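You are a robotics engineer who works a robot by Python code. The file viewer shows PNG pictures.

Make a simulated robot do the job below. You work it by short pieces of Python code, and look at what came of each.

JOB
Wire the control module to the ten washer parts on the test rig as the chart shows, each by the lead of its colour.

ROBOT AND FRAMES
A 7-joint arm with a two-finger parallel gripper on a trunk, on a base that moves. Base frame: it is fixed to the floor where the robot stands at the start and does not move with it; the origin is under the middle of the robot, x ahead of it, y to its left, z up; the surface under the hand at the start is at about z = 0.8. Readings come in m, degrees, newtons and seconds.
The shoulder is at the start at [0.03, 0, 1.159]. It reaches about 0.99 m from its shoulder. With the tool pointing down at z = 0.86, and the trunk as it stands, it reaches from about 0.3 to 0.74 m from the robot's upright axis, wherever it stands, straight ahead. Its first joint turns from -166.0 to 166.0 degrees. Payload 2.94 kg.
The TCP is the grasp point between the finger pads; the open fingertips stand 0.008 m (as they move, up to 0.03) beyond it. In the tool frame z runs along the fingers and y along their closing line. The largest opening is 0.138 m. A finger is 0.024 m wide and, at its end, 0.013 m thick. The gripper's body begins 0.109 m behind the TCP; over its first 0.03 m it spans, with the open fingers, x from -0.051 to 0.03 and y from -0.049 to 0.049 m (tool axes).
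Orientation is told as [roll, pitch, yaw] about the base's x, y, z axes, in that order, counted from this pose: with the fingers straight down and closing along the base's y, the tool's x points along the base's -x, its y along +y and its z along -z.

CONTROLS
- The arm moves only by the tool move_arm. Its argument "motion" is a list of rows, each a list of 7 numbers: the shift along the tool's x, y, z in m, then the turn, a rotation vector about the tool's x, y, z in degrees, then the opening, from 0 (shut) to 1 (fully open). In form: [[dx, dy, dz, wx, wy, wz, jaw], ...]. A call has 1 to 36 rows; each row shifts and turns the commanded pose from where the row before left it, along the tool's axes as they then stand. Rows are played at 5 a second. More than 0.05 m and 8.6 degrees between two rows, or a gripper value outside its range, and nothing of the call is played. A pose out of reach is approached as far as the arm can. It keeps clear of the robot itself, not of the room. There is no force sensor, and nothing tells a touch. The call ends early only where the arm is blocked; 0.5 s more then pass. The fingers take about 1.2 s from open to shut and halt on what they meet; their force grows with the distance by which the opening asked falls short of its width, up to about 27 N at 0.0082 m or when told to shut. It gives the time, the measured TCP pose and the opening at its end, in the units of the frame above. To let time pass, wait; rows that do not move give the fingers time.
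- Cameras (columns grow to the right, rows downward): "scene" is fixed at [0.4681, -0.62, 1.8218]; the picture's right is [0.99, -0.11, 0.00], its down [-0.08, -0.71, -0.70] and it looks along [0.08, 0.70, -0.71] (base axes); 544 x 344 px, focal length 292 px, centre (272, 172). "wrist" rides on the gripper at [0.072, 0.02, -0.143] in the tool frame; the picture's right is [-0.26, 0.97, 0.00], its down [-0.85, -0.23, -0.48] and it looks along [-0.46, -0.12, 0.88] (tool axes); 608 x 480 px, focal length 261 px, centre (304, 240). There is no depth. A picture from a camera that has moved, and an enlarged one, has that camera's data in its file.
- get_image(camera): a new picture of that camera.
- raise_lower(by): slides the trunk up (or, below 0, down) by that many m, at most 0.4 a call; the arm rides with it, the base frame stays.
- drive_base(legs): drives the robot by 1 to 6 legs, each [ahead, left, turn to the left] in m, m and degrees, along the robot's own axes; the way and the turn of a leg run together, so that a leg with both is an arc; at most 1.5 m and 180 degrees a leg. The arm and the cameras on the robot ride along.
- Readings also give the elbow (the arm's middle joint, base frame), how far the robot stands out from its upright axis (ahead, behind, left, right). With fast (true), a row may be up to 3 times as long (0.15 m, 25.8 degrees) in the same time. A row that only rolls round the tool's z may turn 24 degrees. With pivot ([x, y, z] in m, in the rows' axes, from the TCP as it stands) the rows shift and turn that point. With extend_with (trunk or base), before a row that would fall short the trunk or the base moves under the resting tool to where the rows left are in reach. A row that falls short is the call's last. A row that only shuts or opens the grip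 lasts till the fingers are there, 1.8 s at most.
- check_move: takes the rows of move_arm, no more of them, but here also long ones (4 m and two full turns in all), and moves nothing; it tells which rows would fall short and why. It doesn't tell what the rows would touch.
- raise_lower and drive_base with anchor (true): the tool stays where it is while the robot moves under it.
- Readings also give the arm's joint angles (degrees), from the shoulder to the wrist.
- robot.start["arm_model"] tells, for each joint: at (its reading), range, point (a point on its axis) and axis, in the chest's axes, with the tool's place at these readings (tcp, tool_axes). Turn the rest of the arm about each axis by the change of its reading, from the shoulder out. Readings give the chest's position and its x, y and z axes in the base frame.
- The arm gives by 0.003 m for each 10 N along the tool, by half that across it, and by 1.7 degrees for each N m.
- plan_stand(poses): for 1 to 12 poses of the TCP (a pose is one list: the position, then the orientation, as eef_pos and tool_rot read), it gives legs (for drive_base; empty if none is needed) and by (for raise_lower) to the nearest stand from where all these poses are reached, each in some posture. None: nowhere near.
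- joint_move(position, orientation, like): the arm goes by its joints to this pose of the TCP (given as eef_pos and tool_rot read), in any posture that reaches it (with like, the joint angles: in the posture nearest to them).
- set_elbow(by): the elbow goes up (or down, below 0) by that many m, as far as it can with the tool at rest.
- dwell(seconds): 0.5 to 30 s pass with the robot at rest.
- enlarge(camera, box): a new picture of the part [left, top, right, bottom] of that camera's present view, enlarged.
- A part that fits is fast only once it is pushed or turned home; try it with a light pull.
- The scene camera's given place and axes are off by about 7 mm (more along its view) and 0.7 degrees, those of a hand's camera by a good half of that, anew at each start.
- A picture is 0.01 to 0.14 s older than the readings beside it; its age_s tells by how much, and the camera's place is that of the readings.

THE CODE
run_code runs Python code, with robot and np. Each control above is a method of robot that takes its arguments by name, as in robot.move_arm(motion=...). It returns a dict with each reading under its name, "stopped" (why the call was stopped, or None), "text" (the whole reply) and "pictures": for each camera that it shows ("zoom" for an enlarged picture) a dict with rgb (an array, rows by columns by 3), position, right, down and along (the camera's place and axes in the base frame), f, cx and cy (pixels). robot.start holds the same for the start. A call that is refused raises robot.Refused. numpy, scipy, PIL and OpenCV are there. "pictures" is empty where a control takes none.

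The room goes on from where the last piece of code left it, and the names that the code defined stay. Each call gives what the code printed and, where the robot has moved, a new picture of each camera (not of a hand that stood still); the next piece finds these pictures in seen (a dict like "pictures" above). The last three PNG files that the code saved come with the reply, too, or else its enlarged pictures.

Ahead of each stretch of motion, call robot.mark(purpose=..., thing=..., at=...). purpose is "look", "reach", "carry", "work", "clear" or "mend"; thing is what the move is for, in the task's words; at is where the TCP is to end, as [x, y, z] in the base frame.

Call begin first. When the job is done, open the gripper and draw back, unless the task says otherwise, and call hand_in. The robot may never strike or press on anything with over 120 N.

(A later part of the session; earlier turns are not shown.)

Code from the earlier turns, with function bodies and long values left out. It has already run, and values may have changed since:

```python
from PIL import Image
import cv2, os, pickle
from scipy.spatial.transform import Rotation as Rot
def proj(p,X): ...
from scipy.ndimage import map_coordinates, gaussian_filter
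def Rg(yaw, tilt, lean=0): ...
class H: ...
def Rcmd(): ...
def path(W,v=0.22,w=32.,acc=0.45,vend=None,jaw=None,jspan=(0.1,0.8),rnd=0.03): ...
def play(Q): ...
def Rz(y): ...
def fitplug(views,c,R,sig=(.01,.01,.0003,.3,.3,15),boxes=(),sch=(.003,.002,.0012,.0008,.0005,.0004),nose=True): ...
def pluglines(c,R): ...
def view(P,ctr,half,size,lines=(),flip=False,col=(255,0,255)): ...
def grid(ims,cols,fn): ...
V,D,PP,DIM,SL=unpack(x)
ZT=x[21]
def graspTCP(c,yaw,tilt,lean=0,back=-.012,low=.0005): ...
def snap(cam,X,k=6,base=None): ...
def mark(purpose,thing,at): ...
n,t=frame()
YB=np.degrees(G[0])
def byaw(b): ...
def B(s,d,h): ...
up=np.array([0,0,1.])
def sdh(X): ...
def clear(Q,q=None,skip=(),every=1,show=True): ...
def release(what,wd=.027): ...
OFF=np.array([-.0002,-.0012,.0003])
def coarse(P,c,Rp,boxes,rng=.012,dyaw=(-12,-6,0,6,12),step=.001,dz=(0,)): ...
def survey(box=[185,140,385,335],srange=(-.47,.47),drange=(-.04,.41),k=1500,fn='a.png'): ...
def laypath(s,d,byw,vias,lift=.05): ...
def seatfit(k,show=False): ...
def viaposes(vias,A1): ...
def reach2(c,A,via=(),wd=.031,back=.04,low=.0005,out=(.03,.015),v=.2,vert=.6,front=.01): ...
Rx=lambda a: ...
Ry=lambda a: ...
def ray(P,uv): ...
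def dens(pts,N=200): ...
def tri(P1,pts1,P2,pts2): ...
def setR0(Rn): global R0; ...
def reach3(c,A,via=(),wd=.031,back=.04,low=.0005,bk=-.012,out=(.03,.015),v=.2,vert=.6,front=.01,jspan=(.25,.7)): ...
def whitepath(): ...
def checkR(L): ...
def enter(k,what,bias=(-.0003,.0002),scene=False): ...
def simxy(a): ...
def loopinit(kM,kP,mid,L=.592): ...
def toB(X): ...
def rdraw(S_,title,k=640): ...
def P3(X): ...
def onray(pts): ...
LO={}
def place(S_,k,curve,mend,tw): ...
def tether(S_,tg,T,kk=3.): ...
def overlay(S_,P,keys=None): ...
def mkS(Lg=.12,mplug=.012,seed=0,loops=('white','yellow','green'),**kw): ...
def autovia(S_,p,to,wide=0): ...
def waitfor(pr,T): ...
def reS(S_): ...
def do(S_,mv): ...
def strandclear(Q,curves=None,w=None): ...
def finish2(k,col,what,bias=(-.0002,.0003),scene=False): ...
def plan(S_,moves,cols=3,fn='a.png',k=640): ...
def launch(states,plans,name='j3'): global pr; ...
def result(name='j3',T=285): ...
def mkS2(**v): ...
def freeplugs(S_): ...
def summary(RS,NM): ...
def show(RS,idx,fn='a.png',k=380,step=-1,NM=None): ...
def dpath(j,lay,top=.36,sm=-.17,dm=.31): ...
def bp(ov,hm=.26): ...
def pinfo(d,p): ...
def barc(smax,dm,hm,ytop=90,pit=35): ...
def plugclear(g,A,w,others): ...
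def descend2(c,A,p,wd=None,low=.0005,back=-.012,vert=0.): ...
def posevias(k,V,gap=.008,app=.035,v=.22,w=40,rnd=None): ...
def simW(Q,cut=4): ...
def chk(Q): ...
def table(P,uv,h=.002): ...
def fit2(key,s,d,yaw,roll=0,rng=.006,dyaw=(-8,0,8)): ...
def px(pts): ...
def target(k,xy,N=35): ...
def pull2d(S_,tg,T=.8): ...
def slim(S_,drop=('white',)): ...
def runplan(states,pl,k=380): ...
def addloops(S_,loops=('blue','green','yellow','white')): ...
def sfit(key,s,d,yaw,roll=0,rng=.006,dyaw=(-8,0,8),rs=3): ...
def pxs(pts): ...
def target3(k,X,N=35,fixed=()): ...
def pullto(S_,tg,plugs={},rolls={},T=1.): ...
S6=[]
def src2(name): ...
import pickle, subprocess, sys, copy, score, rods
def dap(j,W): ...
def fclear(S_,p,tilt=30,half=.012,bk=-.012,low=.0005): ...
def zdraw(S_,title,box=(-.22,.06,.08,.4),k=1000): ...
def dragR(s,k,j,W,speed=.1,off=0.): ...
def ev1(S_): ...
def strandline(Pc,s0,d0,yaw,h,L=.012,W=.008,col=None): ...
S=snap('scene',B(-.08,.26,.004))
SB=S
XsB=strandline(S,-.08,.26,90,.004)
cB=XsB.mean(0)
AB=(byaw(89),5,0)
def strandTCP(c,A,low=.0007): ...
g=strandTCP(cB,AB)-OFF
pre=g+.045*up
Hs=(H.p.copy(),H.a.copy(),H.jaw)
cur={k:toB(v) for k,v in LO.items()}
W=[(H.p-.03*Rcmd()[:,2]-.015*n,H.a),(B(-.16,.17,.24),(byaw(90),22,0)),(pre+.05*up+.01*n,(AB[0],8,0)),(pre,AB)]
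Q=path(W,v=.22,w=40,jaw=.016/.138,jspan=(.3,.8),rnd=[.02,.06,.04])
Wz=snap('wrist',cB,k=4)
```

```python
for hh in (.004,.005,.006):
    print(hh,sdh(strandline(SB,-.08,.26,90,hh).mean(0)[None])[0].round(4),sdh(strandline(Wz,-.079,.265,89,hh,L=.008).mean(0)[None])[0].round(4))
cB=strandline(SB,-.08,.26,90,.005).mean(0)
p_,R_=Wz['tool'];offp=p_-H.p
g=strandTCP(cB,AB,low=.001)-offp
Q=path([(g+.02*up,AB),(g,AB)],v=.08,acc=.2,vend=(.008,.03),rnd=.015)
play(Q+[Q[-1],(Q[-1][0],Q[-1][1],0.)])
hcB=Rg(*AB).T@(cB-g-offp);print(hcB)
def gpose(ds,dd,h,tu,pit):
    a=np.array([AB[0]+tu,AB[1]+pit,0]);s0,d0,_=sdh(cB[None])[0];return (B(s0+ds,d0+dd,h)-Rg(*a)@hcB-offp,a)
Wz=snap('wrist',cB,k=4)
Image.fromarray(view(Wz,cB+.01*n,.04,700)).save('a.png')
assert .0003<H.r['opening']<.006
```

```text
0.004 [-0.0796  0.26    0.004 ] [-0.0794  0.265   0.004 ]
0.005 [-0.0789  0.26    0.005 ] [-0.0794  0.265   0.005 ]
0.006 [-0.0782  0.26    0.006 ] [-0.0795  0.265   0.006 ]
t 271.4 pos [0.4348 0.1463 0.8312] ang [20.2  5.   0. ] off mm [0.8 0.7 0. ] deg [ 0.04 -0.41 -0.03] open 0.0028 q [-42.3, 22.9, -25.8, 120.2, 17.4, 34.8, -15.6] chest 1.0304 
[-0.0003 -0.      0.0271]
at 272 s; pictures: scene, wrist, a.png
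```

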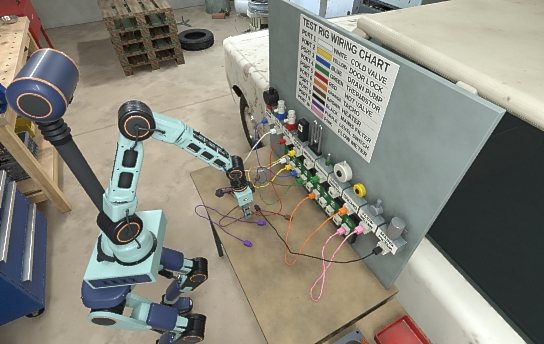

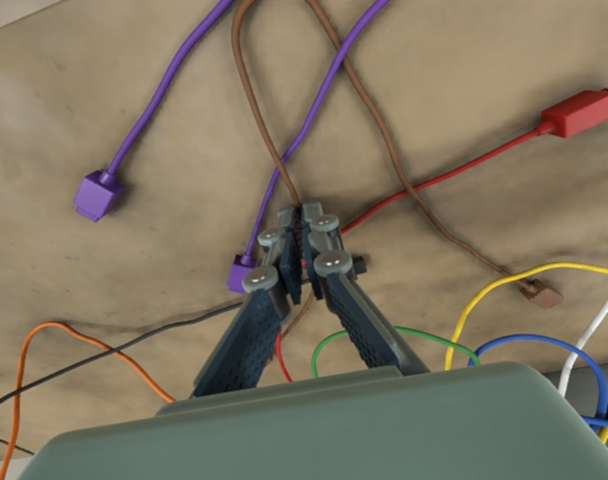

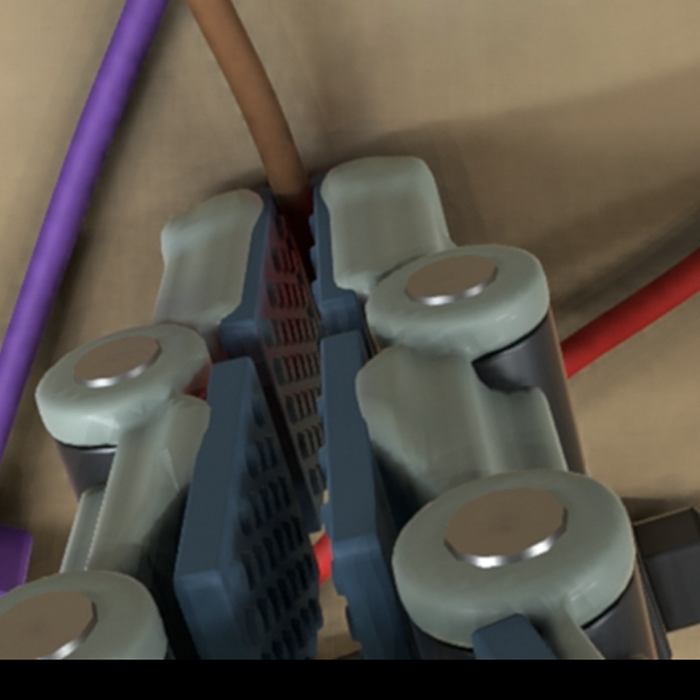

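```python
W=[gpose(0,0,.021,3,20),gpose(-.024,.006,.021,48,20)]
Q=path(W,v=.08,w=36,acc=.25,rnd=.012);clear(Q);assert 'every row' in chk(Q)
mark('carry','brown lead, off the black plug',gpose(-.025,.008,.009,48,5)[0]);play(Q)
c=B(-.09,.21,.01);S=snap('scene',c);Wz=snap('wrist',c,k=3)
grid([view(S,c,.08,800),view(Wz,c,.08,800)],2,'a.png')
```

```text
clear: finger:213(bootM4,10) body:190(bootP4,0) table:128(cam,4) cam:272(bootP4,0) flange:209(bootP4,0) wrist:202(bootP4,0) forearm:212(bootP4,0) | n 11 q_end [  -5.   16.    4.  131.   48.   28. -102.    0.] maxerr 0.0 q7 -102.0 -4.0
t 274.6 pos [0.4187 0.1566 0.8447] ang [68.2 25.   0. ] off mm [2.2 0.4 0.3] deg [-0.01 -0.29 -0.15] open 0.0028 q [1.7, 16.0, 10.9, 131.2, 44.6, 26.7, -98.9] chest 1.0297
at 275 s; pictures: scene, wrist, a.png
```

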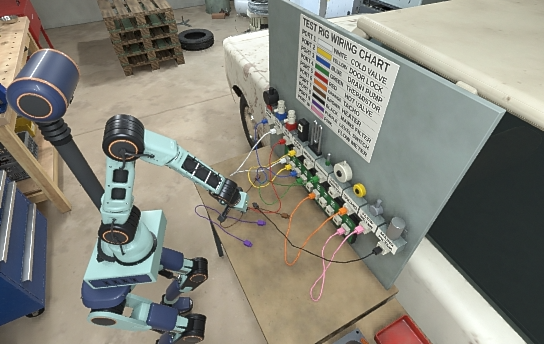

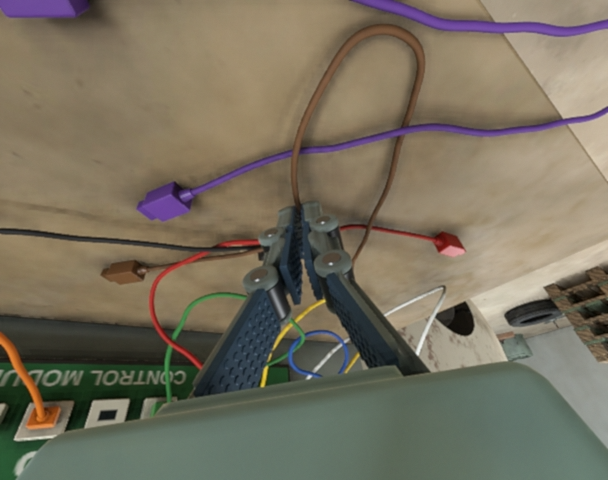

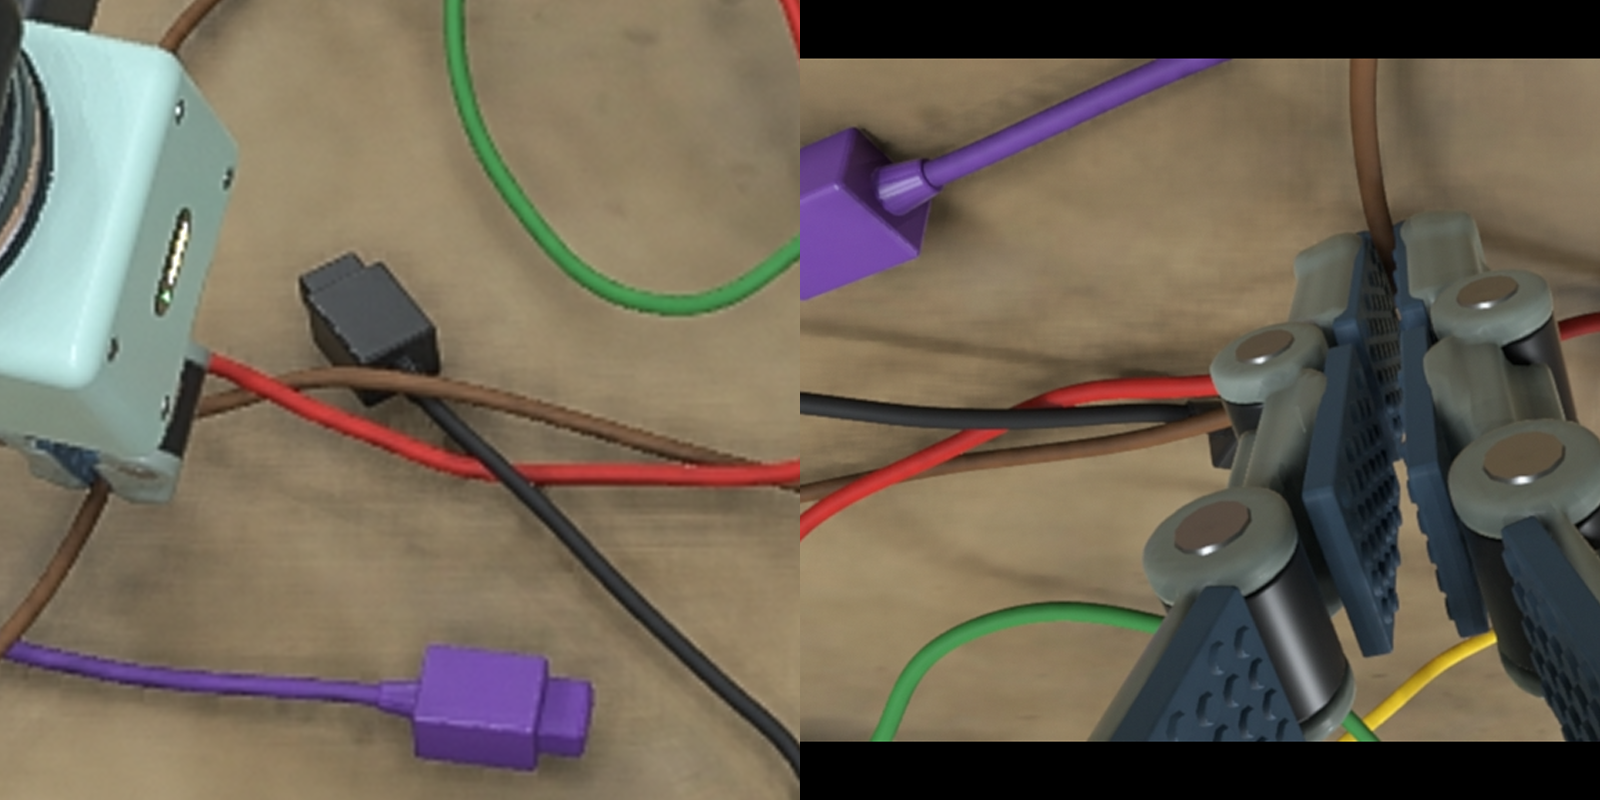

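```python
SC=snap('scene',c);WC=snap('wrist',c,k=2.2)
c0=B(-.103,.208,.008);res=[]
for pit in (0,10,20):
    for sc,c1,R1 in coarse(SC,c0+up*.012*np.sin(np.radians(pit)),Rz(byaw(180))@Ry(pit),(),.012,(-16,-8,0,8,16))[:2]: res.append(fitplug([SC],c1,R1,sig=(.003,.003,.002,8,8,5),sch=(.0015,.001,.0008)))
c1,R1,inl=max(res,key=lambda r:r[2][0][0]);print(sdh(c1[None]).round(4),Rot.from_matrix(Rz(90-YB)@R1).as_euler('ZYX',degrees=True).round(1),inl)
Image.fromarray(view(SC,c,.06,1000,pluglines(c1,R1))).save('a.png')
im=survey(srange=(-.3,.1),drange=(.06,.41),k=2800,fn='b.png')
Image.fromarray(cv2.resize(WC['rgb'],None,fx=2,fy=2,interpolation=cv2.INTER_CUBIC)).save('c.png')
```

```text
[[-0.1092  0.2068  0.0079]] [-176.6    6.6    1.1] [(70, 78)]
at 275 s; pictures: a.png, b.png, c.png
```

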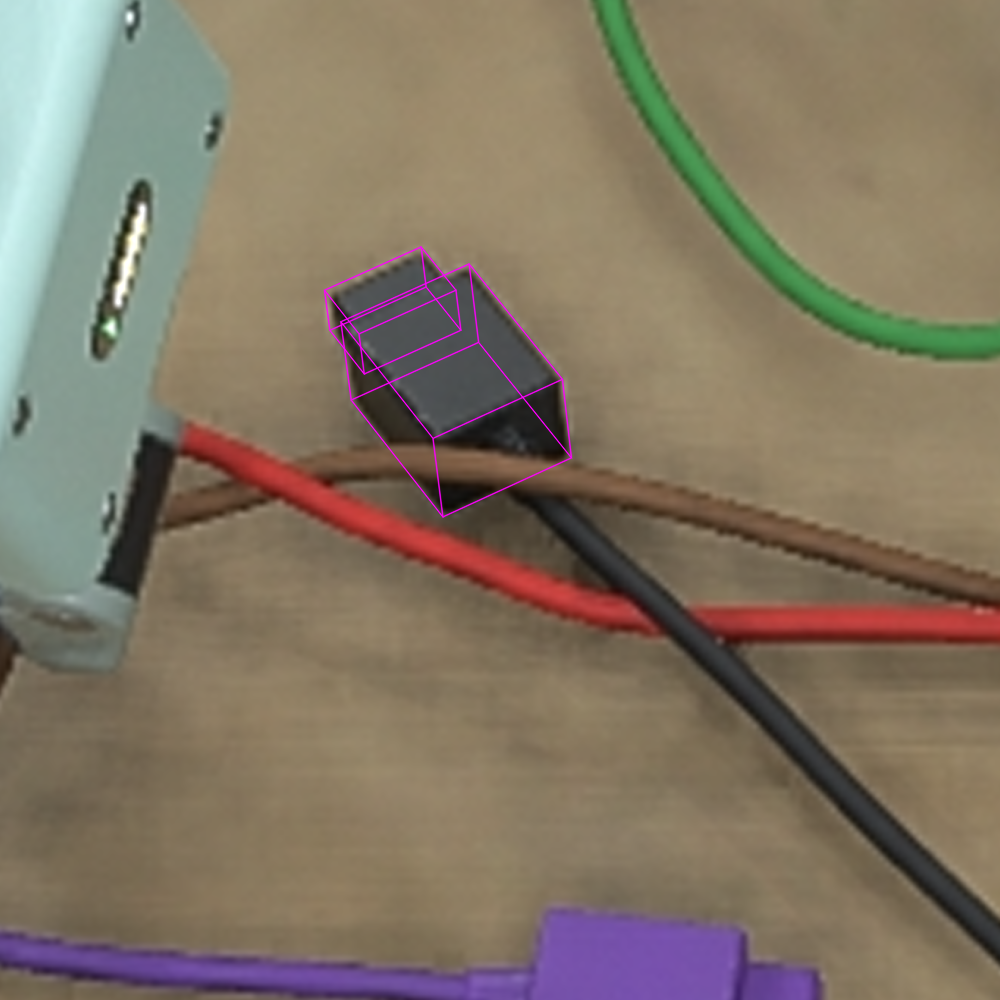

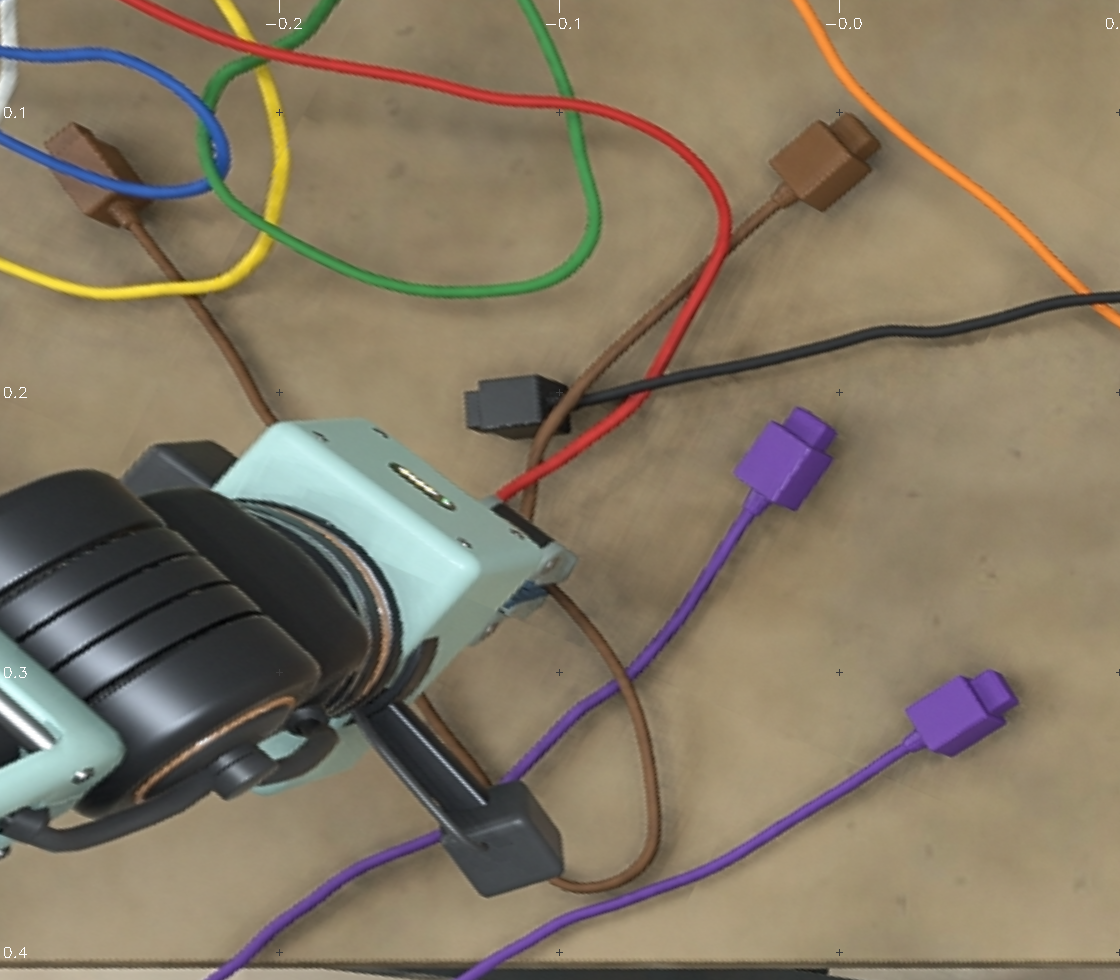

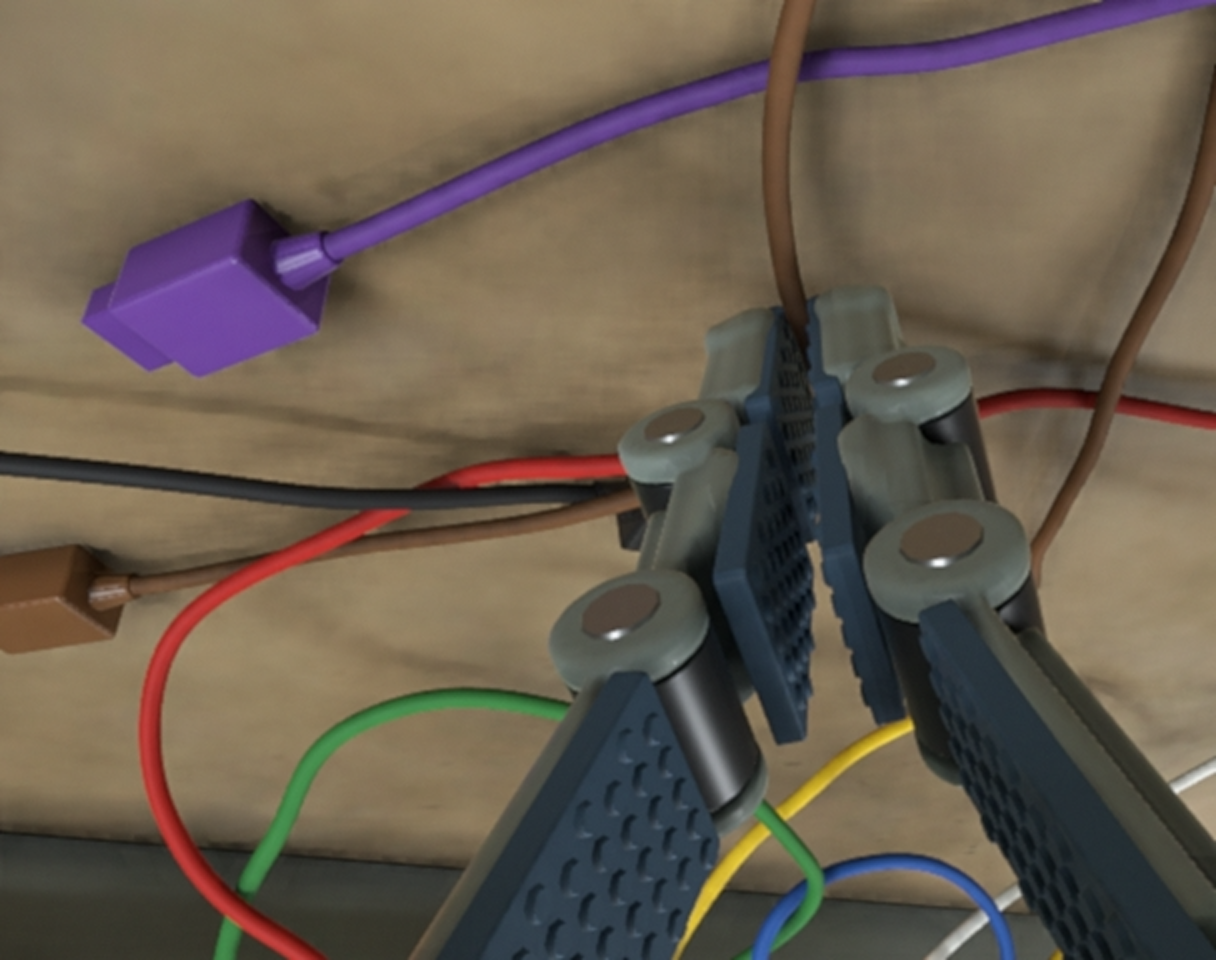

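```python
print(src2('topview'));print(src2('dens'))
def tvp(pts,s0,d0,k,h=.002): return proj(H.S,np.array([B(s0+x/k,d0+y/k,h) for x,y in pts]))
TRW=dict(brown=[(130,587),(200,575),(300,556),(400,540),(500,527),(570,515),(630,497)],red=[(620,464),(540,466),(480,472),(430,490),(370,520),(300,553),(240,582),(180,635),(152,700),(155,780),(185,860)],black=[(0,463),(100,470),(200,483),(300,495),(400,499),(500,497),(590,493)],brownf=[(795,310),(778,200),(778,120),(795,10)])
TRS=dict(brown=[(780,200),(740,238),(690,282),(630,335),(580,385),(545,435),(530,470),(527,510)],red=[(500,497),(560,458),(620,418),(645,390),(680,330),(710,275),(724,225),(712,175),(670,128),(620,108),(560,102),(450,92)],black=[(560,403),(580,400),(650,383),(750,365),(880,333),(960,325),(1100,298)],brownf=[(530,570),(552,588),(600,635),(630,685),(650,750),(654,830),(640,868)])
for k in TRW:
    X=tri(WC,np.array(TRW[k])/2,H.S,tvp(TRS[k],-.3,.06,2800));print(k,[tuple(np.r_[sdh(x[None,:3])[0],x[3]].round(4).tolist()) for x in X])
```

```text
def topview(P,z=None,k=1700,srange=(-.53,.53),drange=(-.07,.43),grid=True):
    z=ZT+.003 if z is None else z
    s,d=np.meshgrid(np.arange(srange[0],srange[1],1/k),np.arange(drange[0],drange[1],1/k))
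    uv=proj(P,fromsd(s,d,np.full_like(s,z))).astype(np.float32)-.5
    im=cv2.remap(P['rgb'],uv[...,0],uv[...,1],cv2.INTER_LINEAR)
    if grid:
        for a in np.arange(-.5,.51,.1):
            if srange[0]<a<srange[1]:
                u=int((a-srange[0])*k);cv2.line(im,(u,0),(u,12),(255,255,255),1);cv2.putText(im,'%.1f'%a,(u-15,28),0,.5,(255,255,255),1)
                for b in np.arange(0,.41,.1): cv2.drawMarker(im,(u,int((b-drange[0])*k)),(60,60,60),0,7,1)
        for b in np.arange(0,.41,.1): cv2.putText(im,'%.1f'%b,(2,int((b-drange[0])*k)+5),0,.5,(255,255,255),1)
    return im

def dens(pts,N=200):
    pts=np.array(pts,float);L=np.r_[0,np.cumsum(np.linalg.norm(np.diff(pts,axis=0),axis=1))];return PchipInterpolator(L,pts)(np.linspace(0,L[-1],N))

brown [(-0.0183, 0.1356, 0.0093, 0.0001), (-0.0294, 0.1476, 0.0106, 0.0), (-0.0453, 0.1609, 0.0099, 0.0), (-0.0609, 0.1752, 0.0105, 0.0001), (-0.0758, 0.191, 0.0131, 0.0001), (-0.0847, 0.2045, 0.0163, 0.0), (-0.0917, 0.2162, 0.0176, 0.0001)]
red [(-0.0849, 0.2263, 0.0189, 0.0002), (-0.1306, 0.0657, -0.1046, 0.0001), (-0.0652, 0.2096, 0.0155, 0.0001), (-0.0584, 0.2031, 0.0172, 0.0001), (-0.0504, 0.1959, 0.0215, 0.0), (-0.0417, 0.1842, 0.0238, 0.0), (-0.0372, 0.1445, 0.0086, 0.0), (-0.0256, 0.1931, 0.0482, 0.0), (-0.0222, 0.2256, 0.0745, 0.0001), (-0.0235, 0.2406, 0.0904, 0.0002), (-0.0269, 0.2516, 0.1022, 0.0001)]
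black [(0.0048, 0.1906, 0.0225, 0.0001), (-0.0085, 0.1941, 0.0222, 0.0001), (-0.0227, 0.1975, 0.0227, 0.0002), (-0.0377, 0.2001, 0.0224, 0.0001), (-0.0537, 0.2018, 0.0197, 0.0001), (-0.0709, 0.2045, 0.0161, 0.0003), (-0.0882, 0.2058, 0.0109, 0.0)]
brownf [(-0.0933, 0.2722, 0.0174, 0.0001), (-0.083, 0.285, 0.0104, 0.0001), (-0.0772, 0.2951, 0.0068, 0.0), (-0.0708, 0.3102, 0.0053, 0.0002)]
at 275 s; pictures: none, as the robot has not moved
```

```python
txt=open('rods.py').read()
txt=txt.replace("def dragR(s,k,j,W,speed=.1,off=0.):","def dragR(s,k,j,W,hold=False,speed=.08):").replace("    s.drive=None;s.w[I]=1/s.m[I];s.free[E]=1;s.run(.6);return mx\nSim.dragR","    if hold: s.run(.3);return mx\n    s.drive=None;s.w[I]=1/s.m[I];s.free[E]=1;s.run(.6);return mx\nSim.dragR")
open('rods.py','w').write(txt);exec(txt[txt.index('def dragR'):],rods.__dict__)
rs_=np.random.RandomState(2);SVs=[];PV=[]
for i in range(36):
    S_=reS(S6[i%4]);mu,muc,ks=rs_.uniform(.4,1.),rs_.uniform(.4,1.),rs_.uniform(.45,1.);S_.mu,S_.muc=mu,muc;S_.kb=S_.kb*ks;S_.k0*=ks;S_.tau0=None;SVs.append(S_);PV.append((i%4,round(mu,2),round(muc,2),round(ks,2)))
plans=[[('dragR','brown',23,[(0,0,.02,3,p_),(-.024,.006,.02,48,p_)],True)] for p_ in (18,6)]
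launch(SVs,plans);RS=result()
def obs1(S_):
    Xb=rods.rs(S_.curve('brown')[20:]*[1,-1,1],200);i=np.argmin(abs(Xb[:,1]-.2045));Xk=rods.rs(S_.curve('black')[20:]*[1,-1,1],200);j=np.argmin(abs(Xk[:,0]+.045))
    return np.r_[Xb[i,[0,2]],S_.pose('black2')[0][:2]*[1,-1],Xk[j,2],S_.pose('brown2')[0][:2]*[1,-1]]
tg=np.array([-.085,.0163,-.109,.207,.021,-.005,.122]);res=[]
for a,r in enumerate(RS):
    for i,v in enumerate(r): o_=obs1(reS(v[-1][2]));res.append((np.linalg.norm((o_-tg)*[1,2,1,.5,1,.5,.5]),a,i,o_))
res.sort(key=lambda r:r[0])
for e,a,i,o_ in res[:14]+res[30:33]: print(round(e*1e3,1),a,PV[i],(o_*1e3).round())
```

```text
14.5 1 (3, 0.42, 0.8, 0.66) [ -96.   19. -110.  209.   26.  -12.  129.]
22.5 0 (1, 0.73, 0.98, 0.51) [-104.   19. -101.  208.   23.  -16.  131.]
23.7 1 (1, 0.73, 0.98, 0.51) [-106.   17. -102.  209.   18.  -16.  131.]
24.9 1 (1, 0.93, 0.87, 0.52) [-106.   16.  -98.  207.   16.  -15.  131.]
26.9 1 (1, 0.84, 0.63, 0.46) [-103.   16.  -93.  205.   11.  -15.  130.]
27.2 0 (1, 0.93, 0.87, 0.52) [-105.   19.  -93.  206.   18.  -16.  132.]
27.5 0 (0, 0.88, 0.75, 0.54) [-103.   19.  -90.  205.   20.  -15.  133.]
28.0 0 (0, 0.79, 0.8, 0.54) [-104.   20.  -92.  205.   22.  -16.  133.]
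28.1 1 (0, 0.79, 0.8, 0.54) [-107.   16.  -94.  206.   16.  -16.  133.]
28.3 0 (1, 0.84, 0.63, 0.46) [-103.   18.  -90.  204.   12.  -15.  131.]
28.5 1 (3, 0.69, 0.7, 0.66) [-109.   16.  -96.  205.   21.  -18.  133.]
28.5 1 (3, 0.66, 0.7, 0.63) [-109.   16.  -96.  205.   19.  -18.  133.]
28.6 1 (1, 0.82, 0.98, 0.73) [-111.   18. -108.  209.   27.  -20.  132.]
28.7 1 (0, 0.88, 0.75, 0.54) [-105.   16.  -91.  204.   15.  -15.  133.]
34.3 1 (2, 0.93, 0.6, 0.76) [-113.   16.  -92.  204.   21.  -21.  133.]
34.6 1 (2, 0.88, 0.56, 0.77) [-114.   16.  -92.  205.   23.  -21.  133.]
34.8 0 (3, 0.42, 0.8, 0.66) [-113.   21.  -95.  206.   26.  -24.  132.]
at 275 s; pictures: none, as the robot has not moved
```

```python
def blackfit(c0,yaw=183,pits=(0,10,20,35),rng=.014):
    SC=snap('scene',c0);res=[]
    for pit in pits:
        cc=np.r_[c0[:2],ZT+.0067*np.cos(np.radians(pit))+max(.012*np.sin(np.radians(pit)),.021*np.sin(np.radians(pit))-.0033*np.cos(np.radians(pit)))]
        for sc,c1,R1 in coarse(SC,cc,Rz(byaw(yaw))@Ry(pit),(),rng,(-16,-8,0,8,16))[:2]: res.append(fitplug([SC],c1,R1,sig=(.003,.003,.0007,8,8,5),sch=(.0015,.001,.0008)))
    c1,R1,inl=max(res,key=lambda r:r[2][0][0]);print('black2',sdh(c1[None]).round(4),Rot.from_matrix(Rz(90-YB)@R1).as_euler('ZYX',degrees=True).round(1),inl)
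    return c1,R1,SC
W=[gpose(-.024,.006,.038,48,20),gpose(-.034,.007,.041,48,20)]
Q=path(W,v=.08,w=36,acc=.25,rnd=.008);assert 'every row' in chk(Q)
mark('carry','brown lead, off the black plug',gpose(-.06,.008,.012,48,5)[0]);play(Q)
c1,R1,SC=blackfit(B(-.105,.207,.008));WC=snap('wrist',c,k=2.2)
grid([view(SC,c,.07,900),view(WC,c,.08,900)],2,'a.png')
```

```text
t 275.8 pos [0.4141 0.1656 0.8647] ang [68.2 25.   0. ] off mm [ 0.4  0.1 -0.2] deg [-0.03 -0.08 -0.06] open 0.0028 q [-0.5, 12.8, 10.3, 131.0, 41.5, 28.8, -93.4] chest 1.0297 
black2 [[-0.1108  0.2089  0.0104]] [-172.6   20.2   -2.1] [(51, 72)]
at 276 s; pictures: scene, wrist, a.png
```

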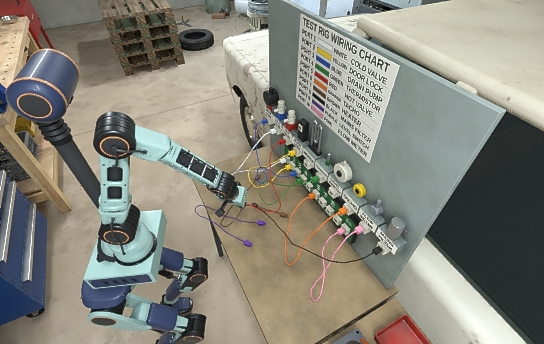

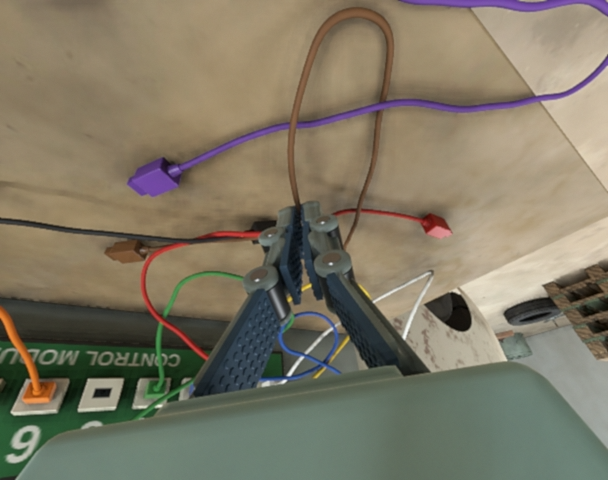

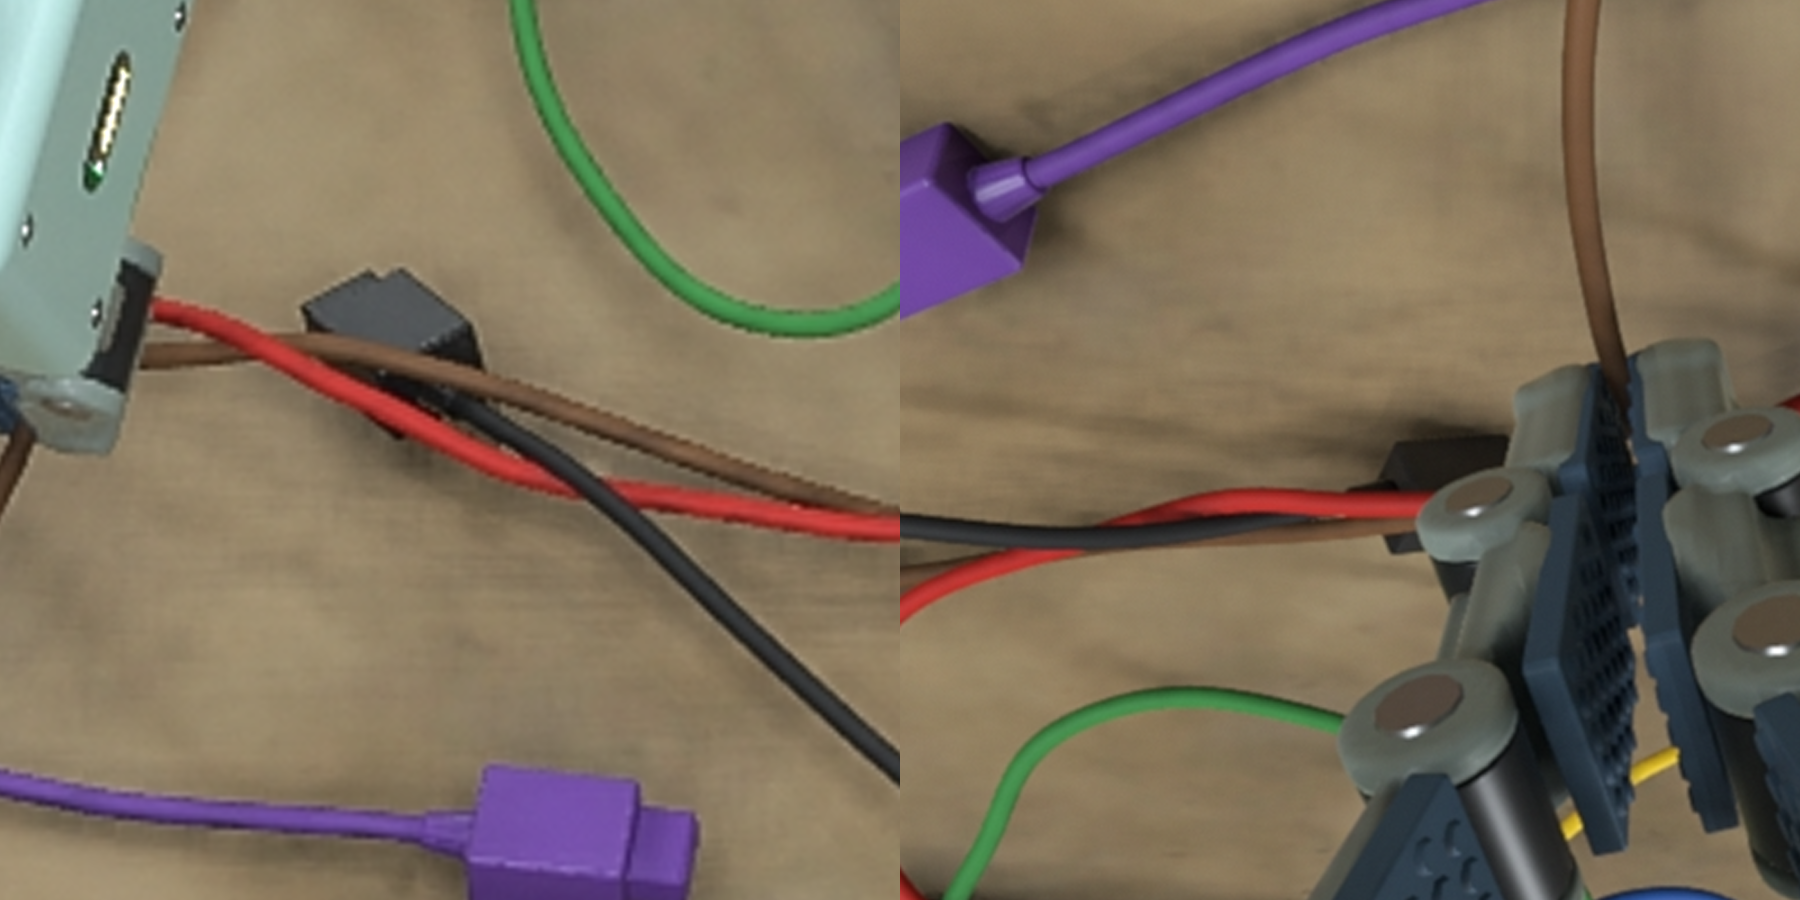

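```python
def unview(Pc,ctr,half,size,pts,x0=0):
    u=proj(Pc,ctr);hp=half*Pc['f']/((ctr-Pc['position'])@Pc['along']);k=size/(2*hp);return (np.array(pts,float)-[x0,0]+.5-size/2)/k+u
def tr(pw,ps,hw=.08,hs=.07,size=900,ctr=None):
    ctr=c if ctr is None else ctr
    X=tri(WC,unview(WC,ctr,hw,size,pw,size),SC,unview(SC,ctr,hs,size,ps));return [tuple(np.r_[sdh(x[None,:3])[0],x[3]].round(4).tolist()) for x in X]
print('brown',tr([(920,572),(1200,541),(1300,533),(1360,529),(1410,527)],[(150,355),(230,350),(310,346),(400,362),(500,390),(600,425),(700,462),(800,497),(890,520)]))
print('red',tr([(1000,570),(1080,540),(1160,515),(1230,499),(1330,503),(1420,506)],[(160,308),(230,332),(330,385),(430,433),(510,467),(600,490),(700,503),(800,518),(890,527)]))
print('black',tr([(910,527),(1000,535),(1100,538),(1200,531),(1280,520)],[(455,405),(520,440),(600,492),(700,590),(800,690),(890,770)]))
```

```text
brown [(-0.0318, 0.1631, 0.0235, 0.0042), (-0.0717, 0.188, 0.0212, 0.0), (-0.085, 0.2013, 0.0243, 0.0001), (-0.0923, 0.2103, 0.0273, 0.0001), (-0.097, 0.22, 0.032, 0.0001)]
red [(-0.0422, 0.1818, 0.0322, 0.0), (-0.0522, 0.1893, 0.028, 0.0), (-0.0615, 0.2015, 0.0283, 0.0001), (-0.0705, 0.2085, 0.027, 0.0001), (-0.0827, 0.221, 0.0326, 0.0), (-0.094, 0.2301, 0.0359, 0.0)]
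black [(-0.0278, 0.197, 0.0386, 0.0001), (-0.0396, 0.1984, 0.0373, 0.0001), (-0.0532, 0.2008, 0.0352, 0.0001), (-0.0674, 0.2044, 0.0317, 0.0), (-0.0791, 0.2081, 0.0282, 0.0001)]
at 276 s; pictures: none, as the robot has not moved
```

```python
W=[gpose(-.05,.003,.048,50,20),gpose(-.085,.002,.048,52,18)]
Q=path(W,v=.08,w=36,acc=.25,rnd=.015);assert 'every row' in chk(Q);print(strandclear(Q))
play(Q)
c1,R1,SC=blackfit(B(-.11,.207,.01),yaw=187,rng=.02);WC=snap('wrist',c,k=2.2)
grid([view(SC,c,.08,900),view(WC,c,.08,900)],2,'a.png')
```

```text
{'yellow': '88(finger,4)', 'blue': '82(finger,4)', 'green': '48(finger,1)', 'white': '103(finger,4)', 'pink': '322(body,0)'}
t 277.2 pos [0.4014 0.2154 0.872 ] ang [72.2 23.   0. ] off mm [1.4 0.4 1.4] deg [ 0.19 -0.06 -0.02] open 0.0028 q [-8.1, 12.8, 11.3, 128.3, 34.3, 29.2, -82.2] chest 1.0297 
black2 [[-0.1097  0.1978  0.0067]] [-155.6   -1.6    8.6] [(36, 79)]
at 277 s; pictures: scene, wrist, a.png
```

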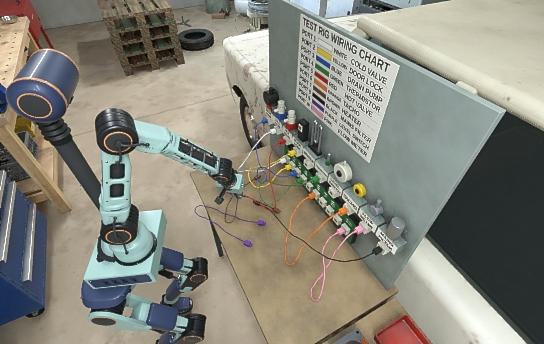

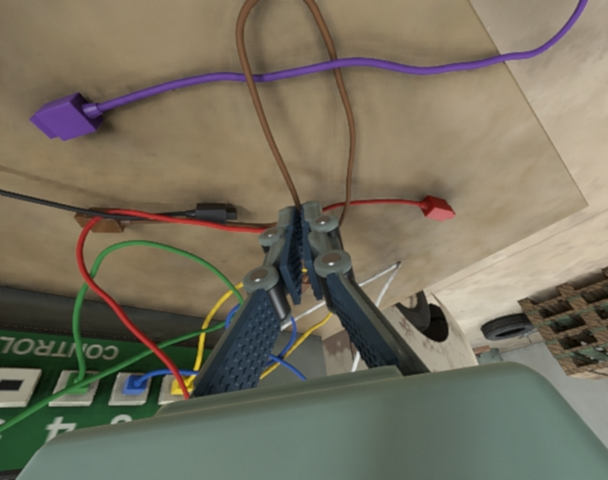

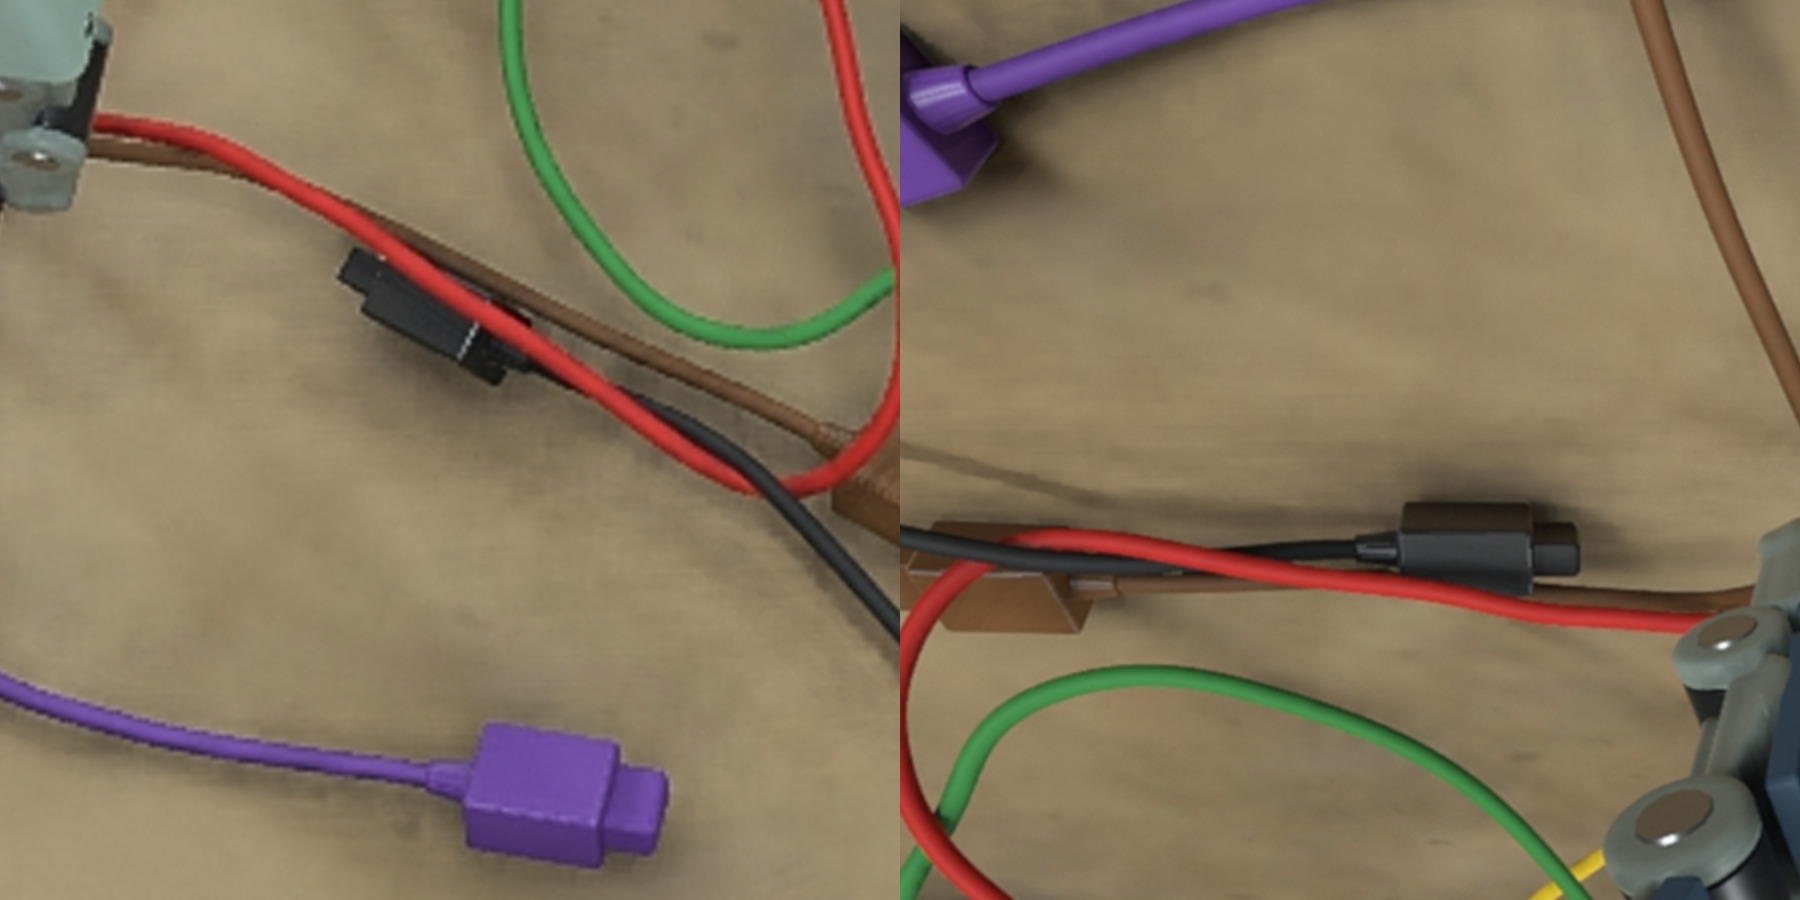

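```python
kw=dict(hs=.08)
rb=tr([(1120,585),(1250,581),(1560,597),(1640,603),(1720,603)],[(90,148),(200,162),(280,182),(400,238),(500,285),(650,355),(820,435)],**kw);print('brown',rb)
rr_=tr([(910,630),(950,585),(1010,550),(1070,538),(1150,548),(1250,565),(1350,580),(1450,597),(1550,615),(1680,623)],[(100,123),(190,137),(260,172),(340,215),(440,285),(540,355),(640,418),(720,470),(775,488),(830,478),(880,430),(900,370)],**kw);print('red',rr_)
rk=tr([(910,537),(1000,556),(1100,565),(1180,562),(1270,553),(1350,547)],[(500,352),(530,368),(590,388),(660,410),(720,445),(780,495),(840,565),(895,630)],**kw);print('black',rk)
X=tri(WC,unview(WC,c,.08,900,[(1360,547),(1578,548)],900),SC,unview(SC,c,.08,900,[(345,265),(440,318),(530,366)]))[:,:3];print(sdh(X))
e=(X[1]-X[0]);e/=np.linalg.norm(e);cc=X[1]-.021*e;res=[]
for ro in (-60,-30,0,30,60,90):
    R1=Rz(np.degrees(np.arctan2(e[1],e[0])))@Ry(-np.degrees(np.arcsin(e[2])))@Rx(ro);res.append(fitplug([SC,WC],cc,R1,sig=(.002,.002,.002,15,8,8),sch=(.0015,.001,.0008)))
c1,R1,inl=max(res,key=lambda r:r[2][0][0]+r[2][1][0]);print('black2',sdh(c1[None]).round(4),Rot.from_matrix(Rz(90-YB)@R1).as_euler('ZYX',degrees=True).round(1),inl)
grid([view(SC,c1,.04,600,pluglines(c1,R1)),view(WC,c1,.04,600,pluglines(c1,R1))],2,'a.png')
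im=survey(srange=(-.3,.1),drange=(.06,.41),k=2800,fn='b.png')
```

```text
brown [(-0.0646, 0.149, 0.0061, 0.0), (-0.0853, 0.1601, 0.004, 0.0001), (-0.1347, 0.2011, 0.0178, 0.0001), (-0.1473, 0.2108, 0.0211, 0.0), (-0.1551, 0.2277, 0.0307, 0.0001)]
red [(-0.0392, 0.1537, 0.0323, 0.0), (-0.0419, 0.1601, 0.0257, 0.0), (-0.0481, 0.1684, 0.0211, 0.0004), (-0.055, 0.1649, 0.0116, 0.0001), (-0.0673, 0.1765, 0.0177, 0.0001), (-0.0825, 0.1856, 0.0219, 0.0), (-0.0979, 0.194, 0.0251, 0.0001), (-0.1136, 0.2019, 0.0282, 0.0), (-0.1296, 0.2098, 0.0314, 0.0002), (-0.1497, 0.2222, 0.0339, 0.0)]
black [(-0.0348, 0.1658, 0.0226, 0.0), (-0.0472, 0.1676, 0.0223, 0.0), (-0.0611, 0.1703, 0.0199, 0.0001), (-0.0724, 0.1722, 0.015, 0.0), (-0.0856, 0.1795, 0.0122, 0.0), (-0.097, 0.1912, 0.0148, 0.0)]
[[-0.0987  0.1908  0.0135]
 [-0.1353  0.2067  0.0086]]
black2 [[-0.1163  0.1984  0.0108]] [-156.7    4.8   62.1] [(65, 83), (55, 85)]
at 277 s; pictures: a.png, b.png
```

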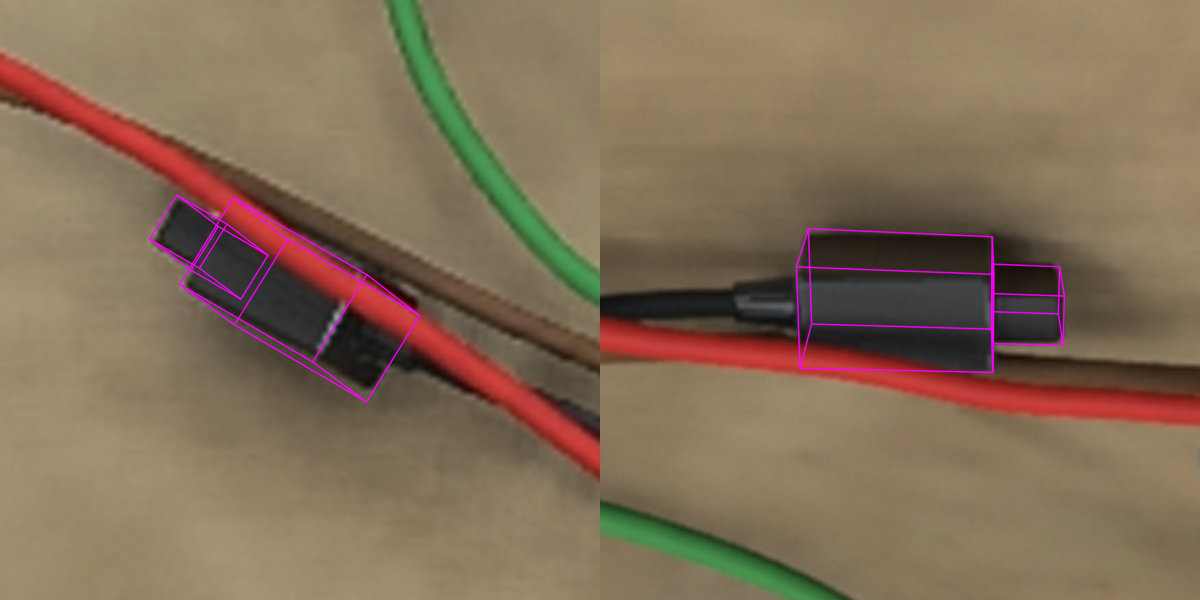

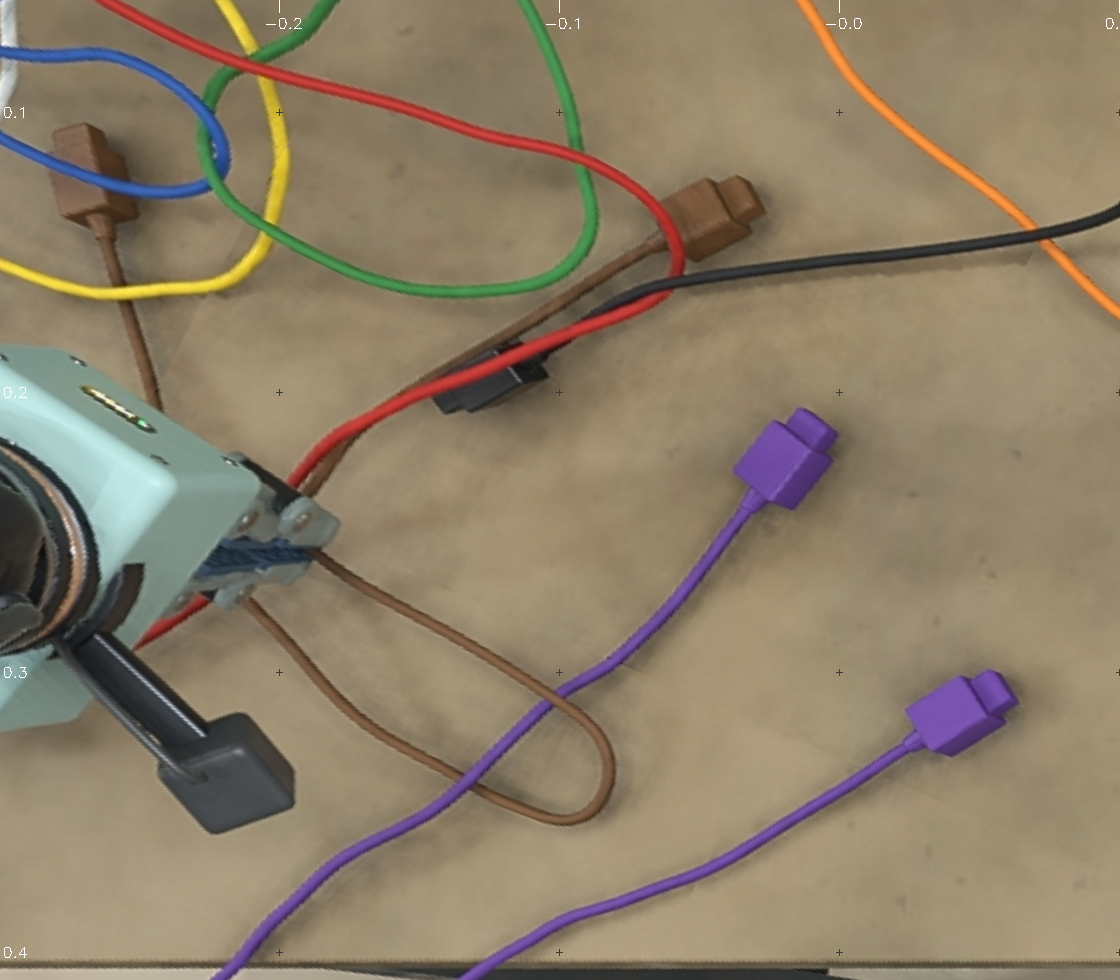

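```python
W=[gpose(-.083,.014,.045,54,18),gpose(-.08,.022,.034,56,14)]
Q=path(W,v=.06,w=30,acc=.2,rnd=.008);assert 'every row' in chk(Q)
play(Q)
c=B(-.11,.2,.012);SC=snap('scene',c);WC=snap('wrist',c,k=2.2)
def fit2v(c1,R1,rolls=(-40,-20,0,20,40),rng=.008):
    res=[]
    for ro in rolls:
        for sc,c2,R2 in coarse(SC,c1,R1@Rx(ro),(),rng,(-10,0,10))[:1]+[(0,c1,R1@Rx(ro))]: res.append(fitplug([SC,WC],c2,R2,sig=(.003,.003,.002,15,8,8),sch=(.002,.0015,.001,.0008)))
    c1,R1,inl=max(res,key=lambda r:r[2][0][0]+r[2][1][0]);print('plug',sdh(c1[None]).round(4),Rot.from_matrix(Rz(90-YB)@R1).as_euler('ZYX',degrees=True).round(1),inl);return c1,R1
c1,R1=fit2v(c1,R1)
grid([view(SC,c,.08,900),view(WC,c,.08,900)],2,'a.png')
```

```text
t 278.7 pos [0.3857 0.205  0.8587] ang [76.2 19.   0. ] off mm [1.3 0.2 0.4] deg [ 0.01 -0.39 -0.05] open 0.0028 q [-10.4, 13.1, 10.1, 129.3, 27.8, 29.5, -79.5] chest 1.0297 
plug [[-0.1111  0.2009  0.0123]] [-153.9    4.    76. ] [(58, 77), (62, 99)]
at 279 s; pictures: scene, wrist, a.png
```

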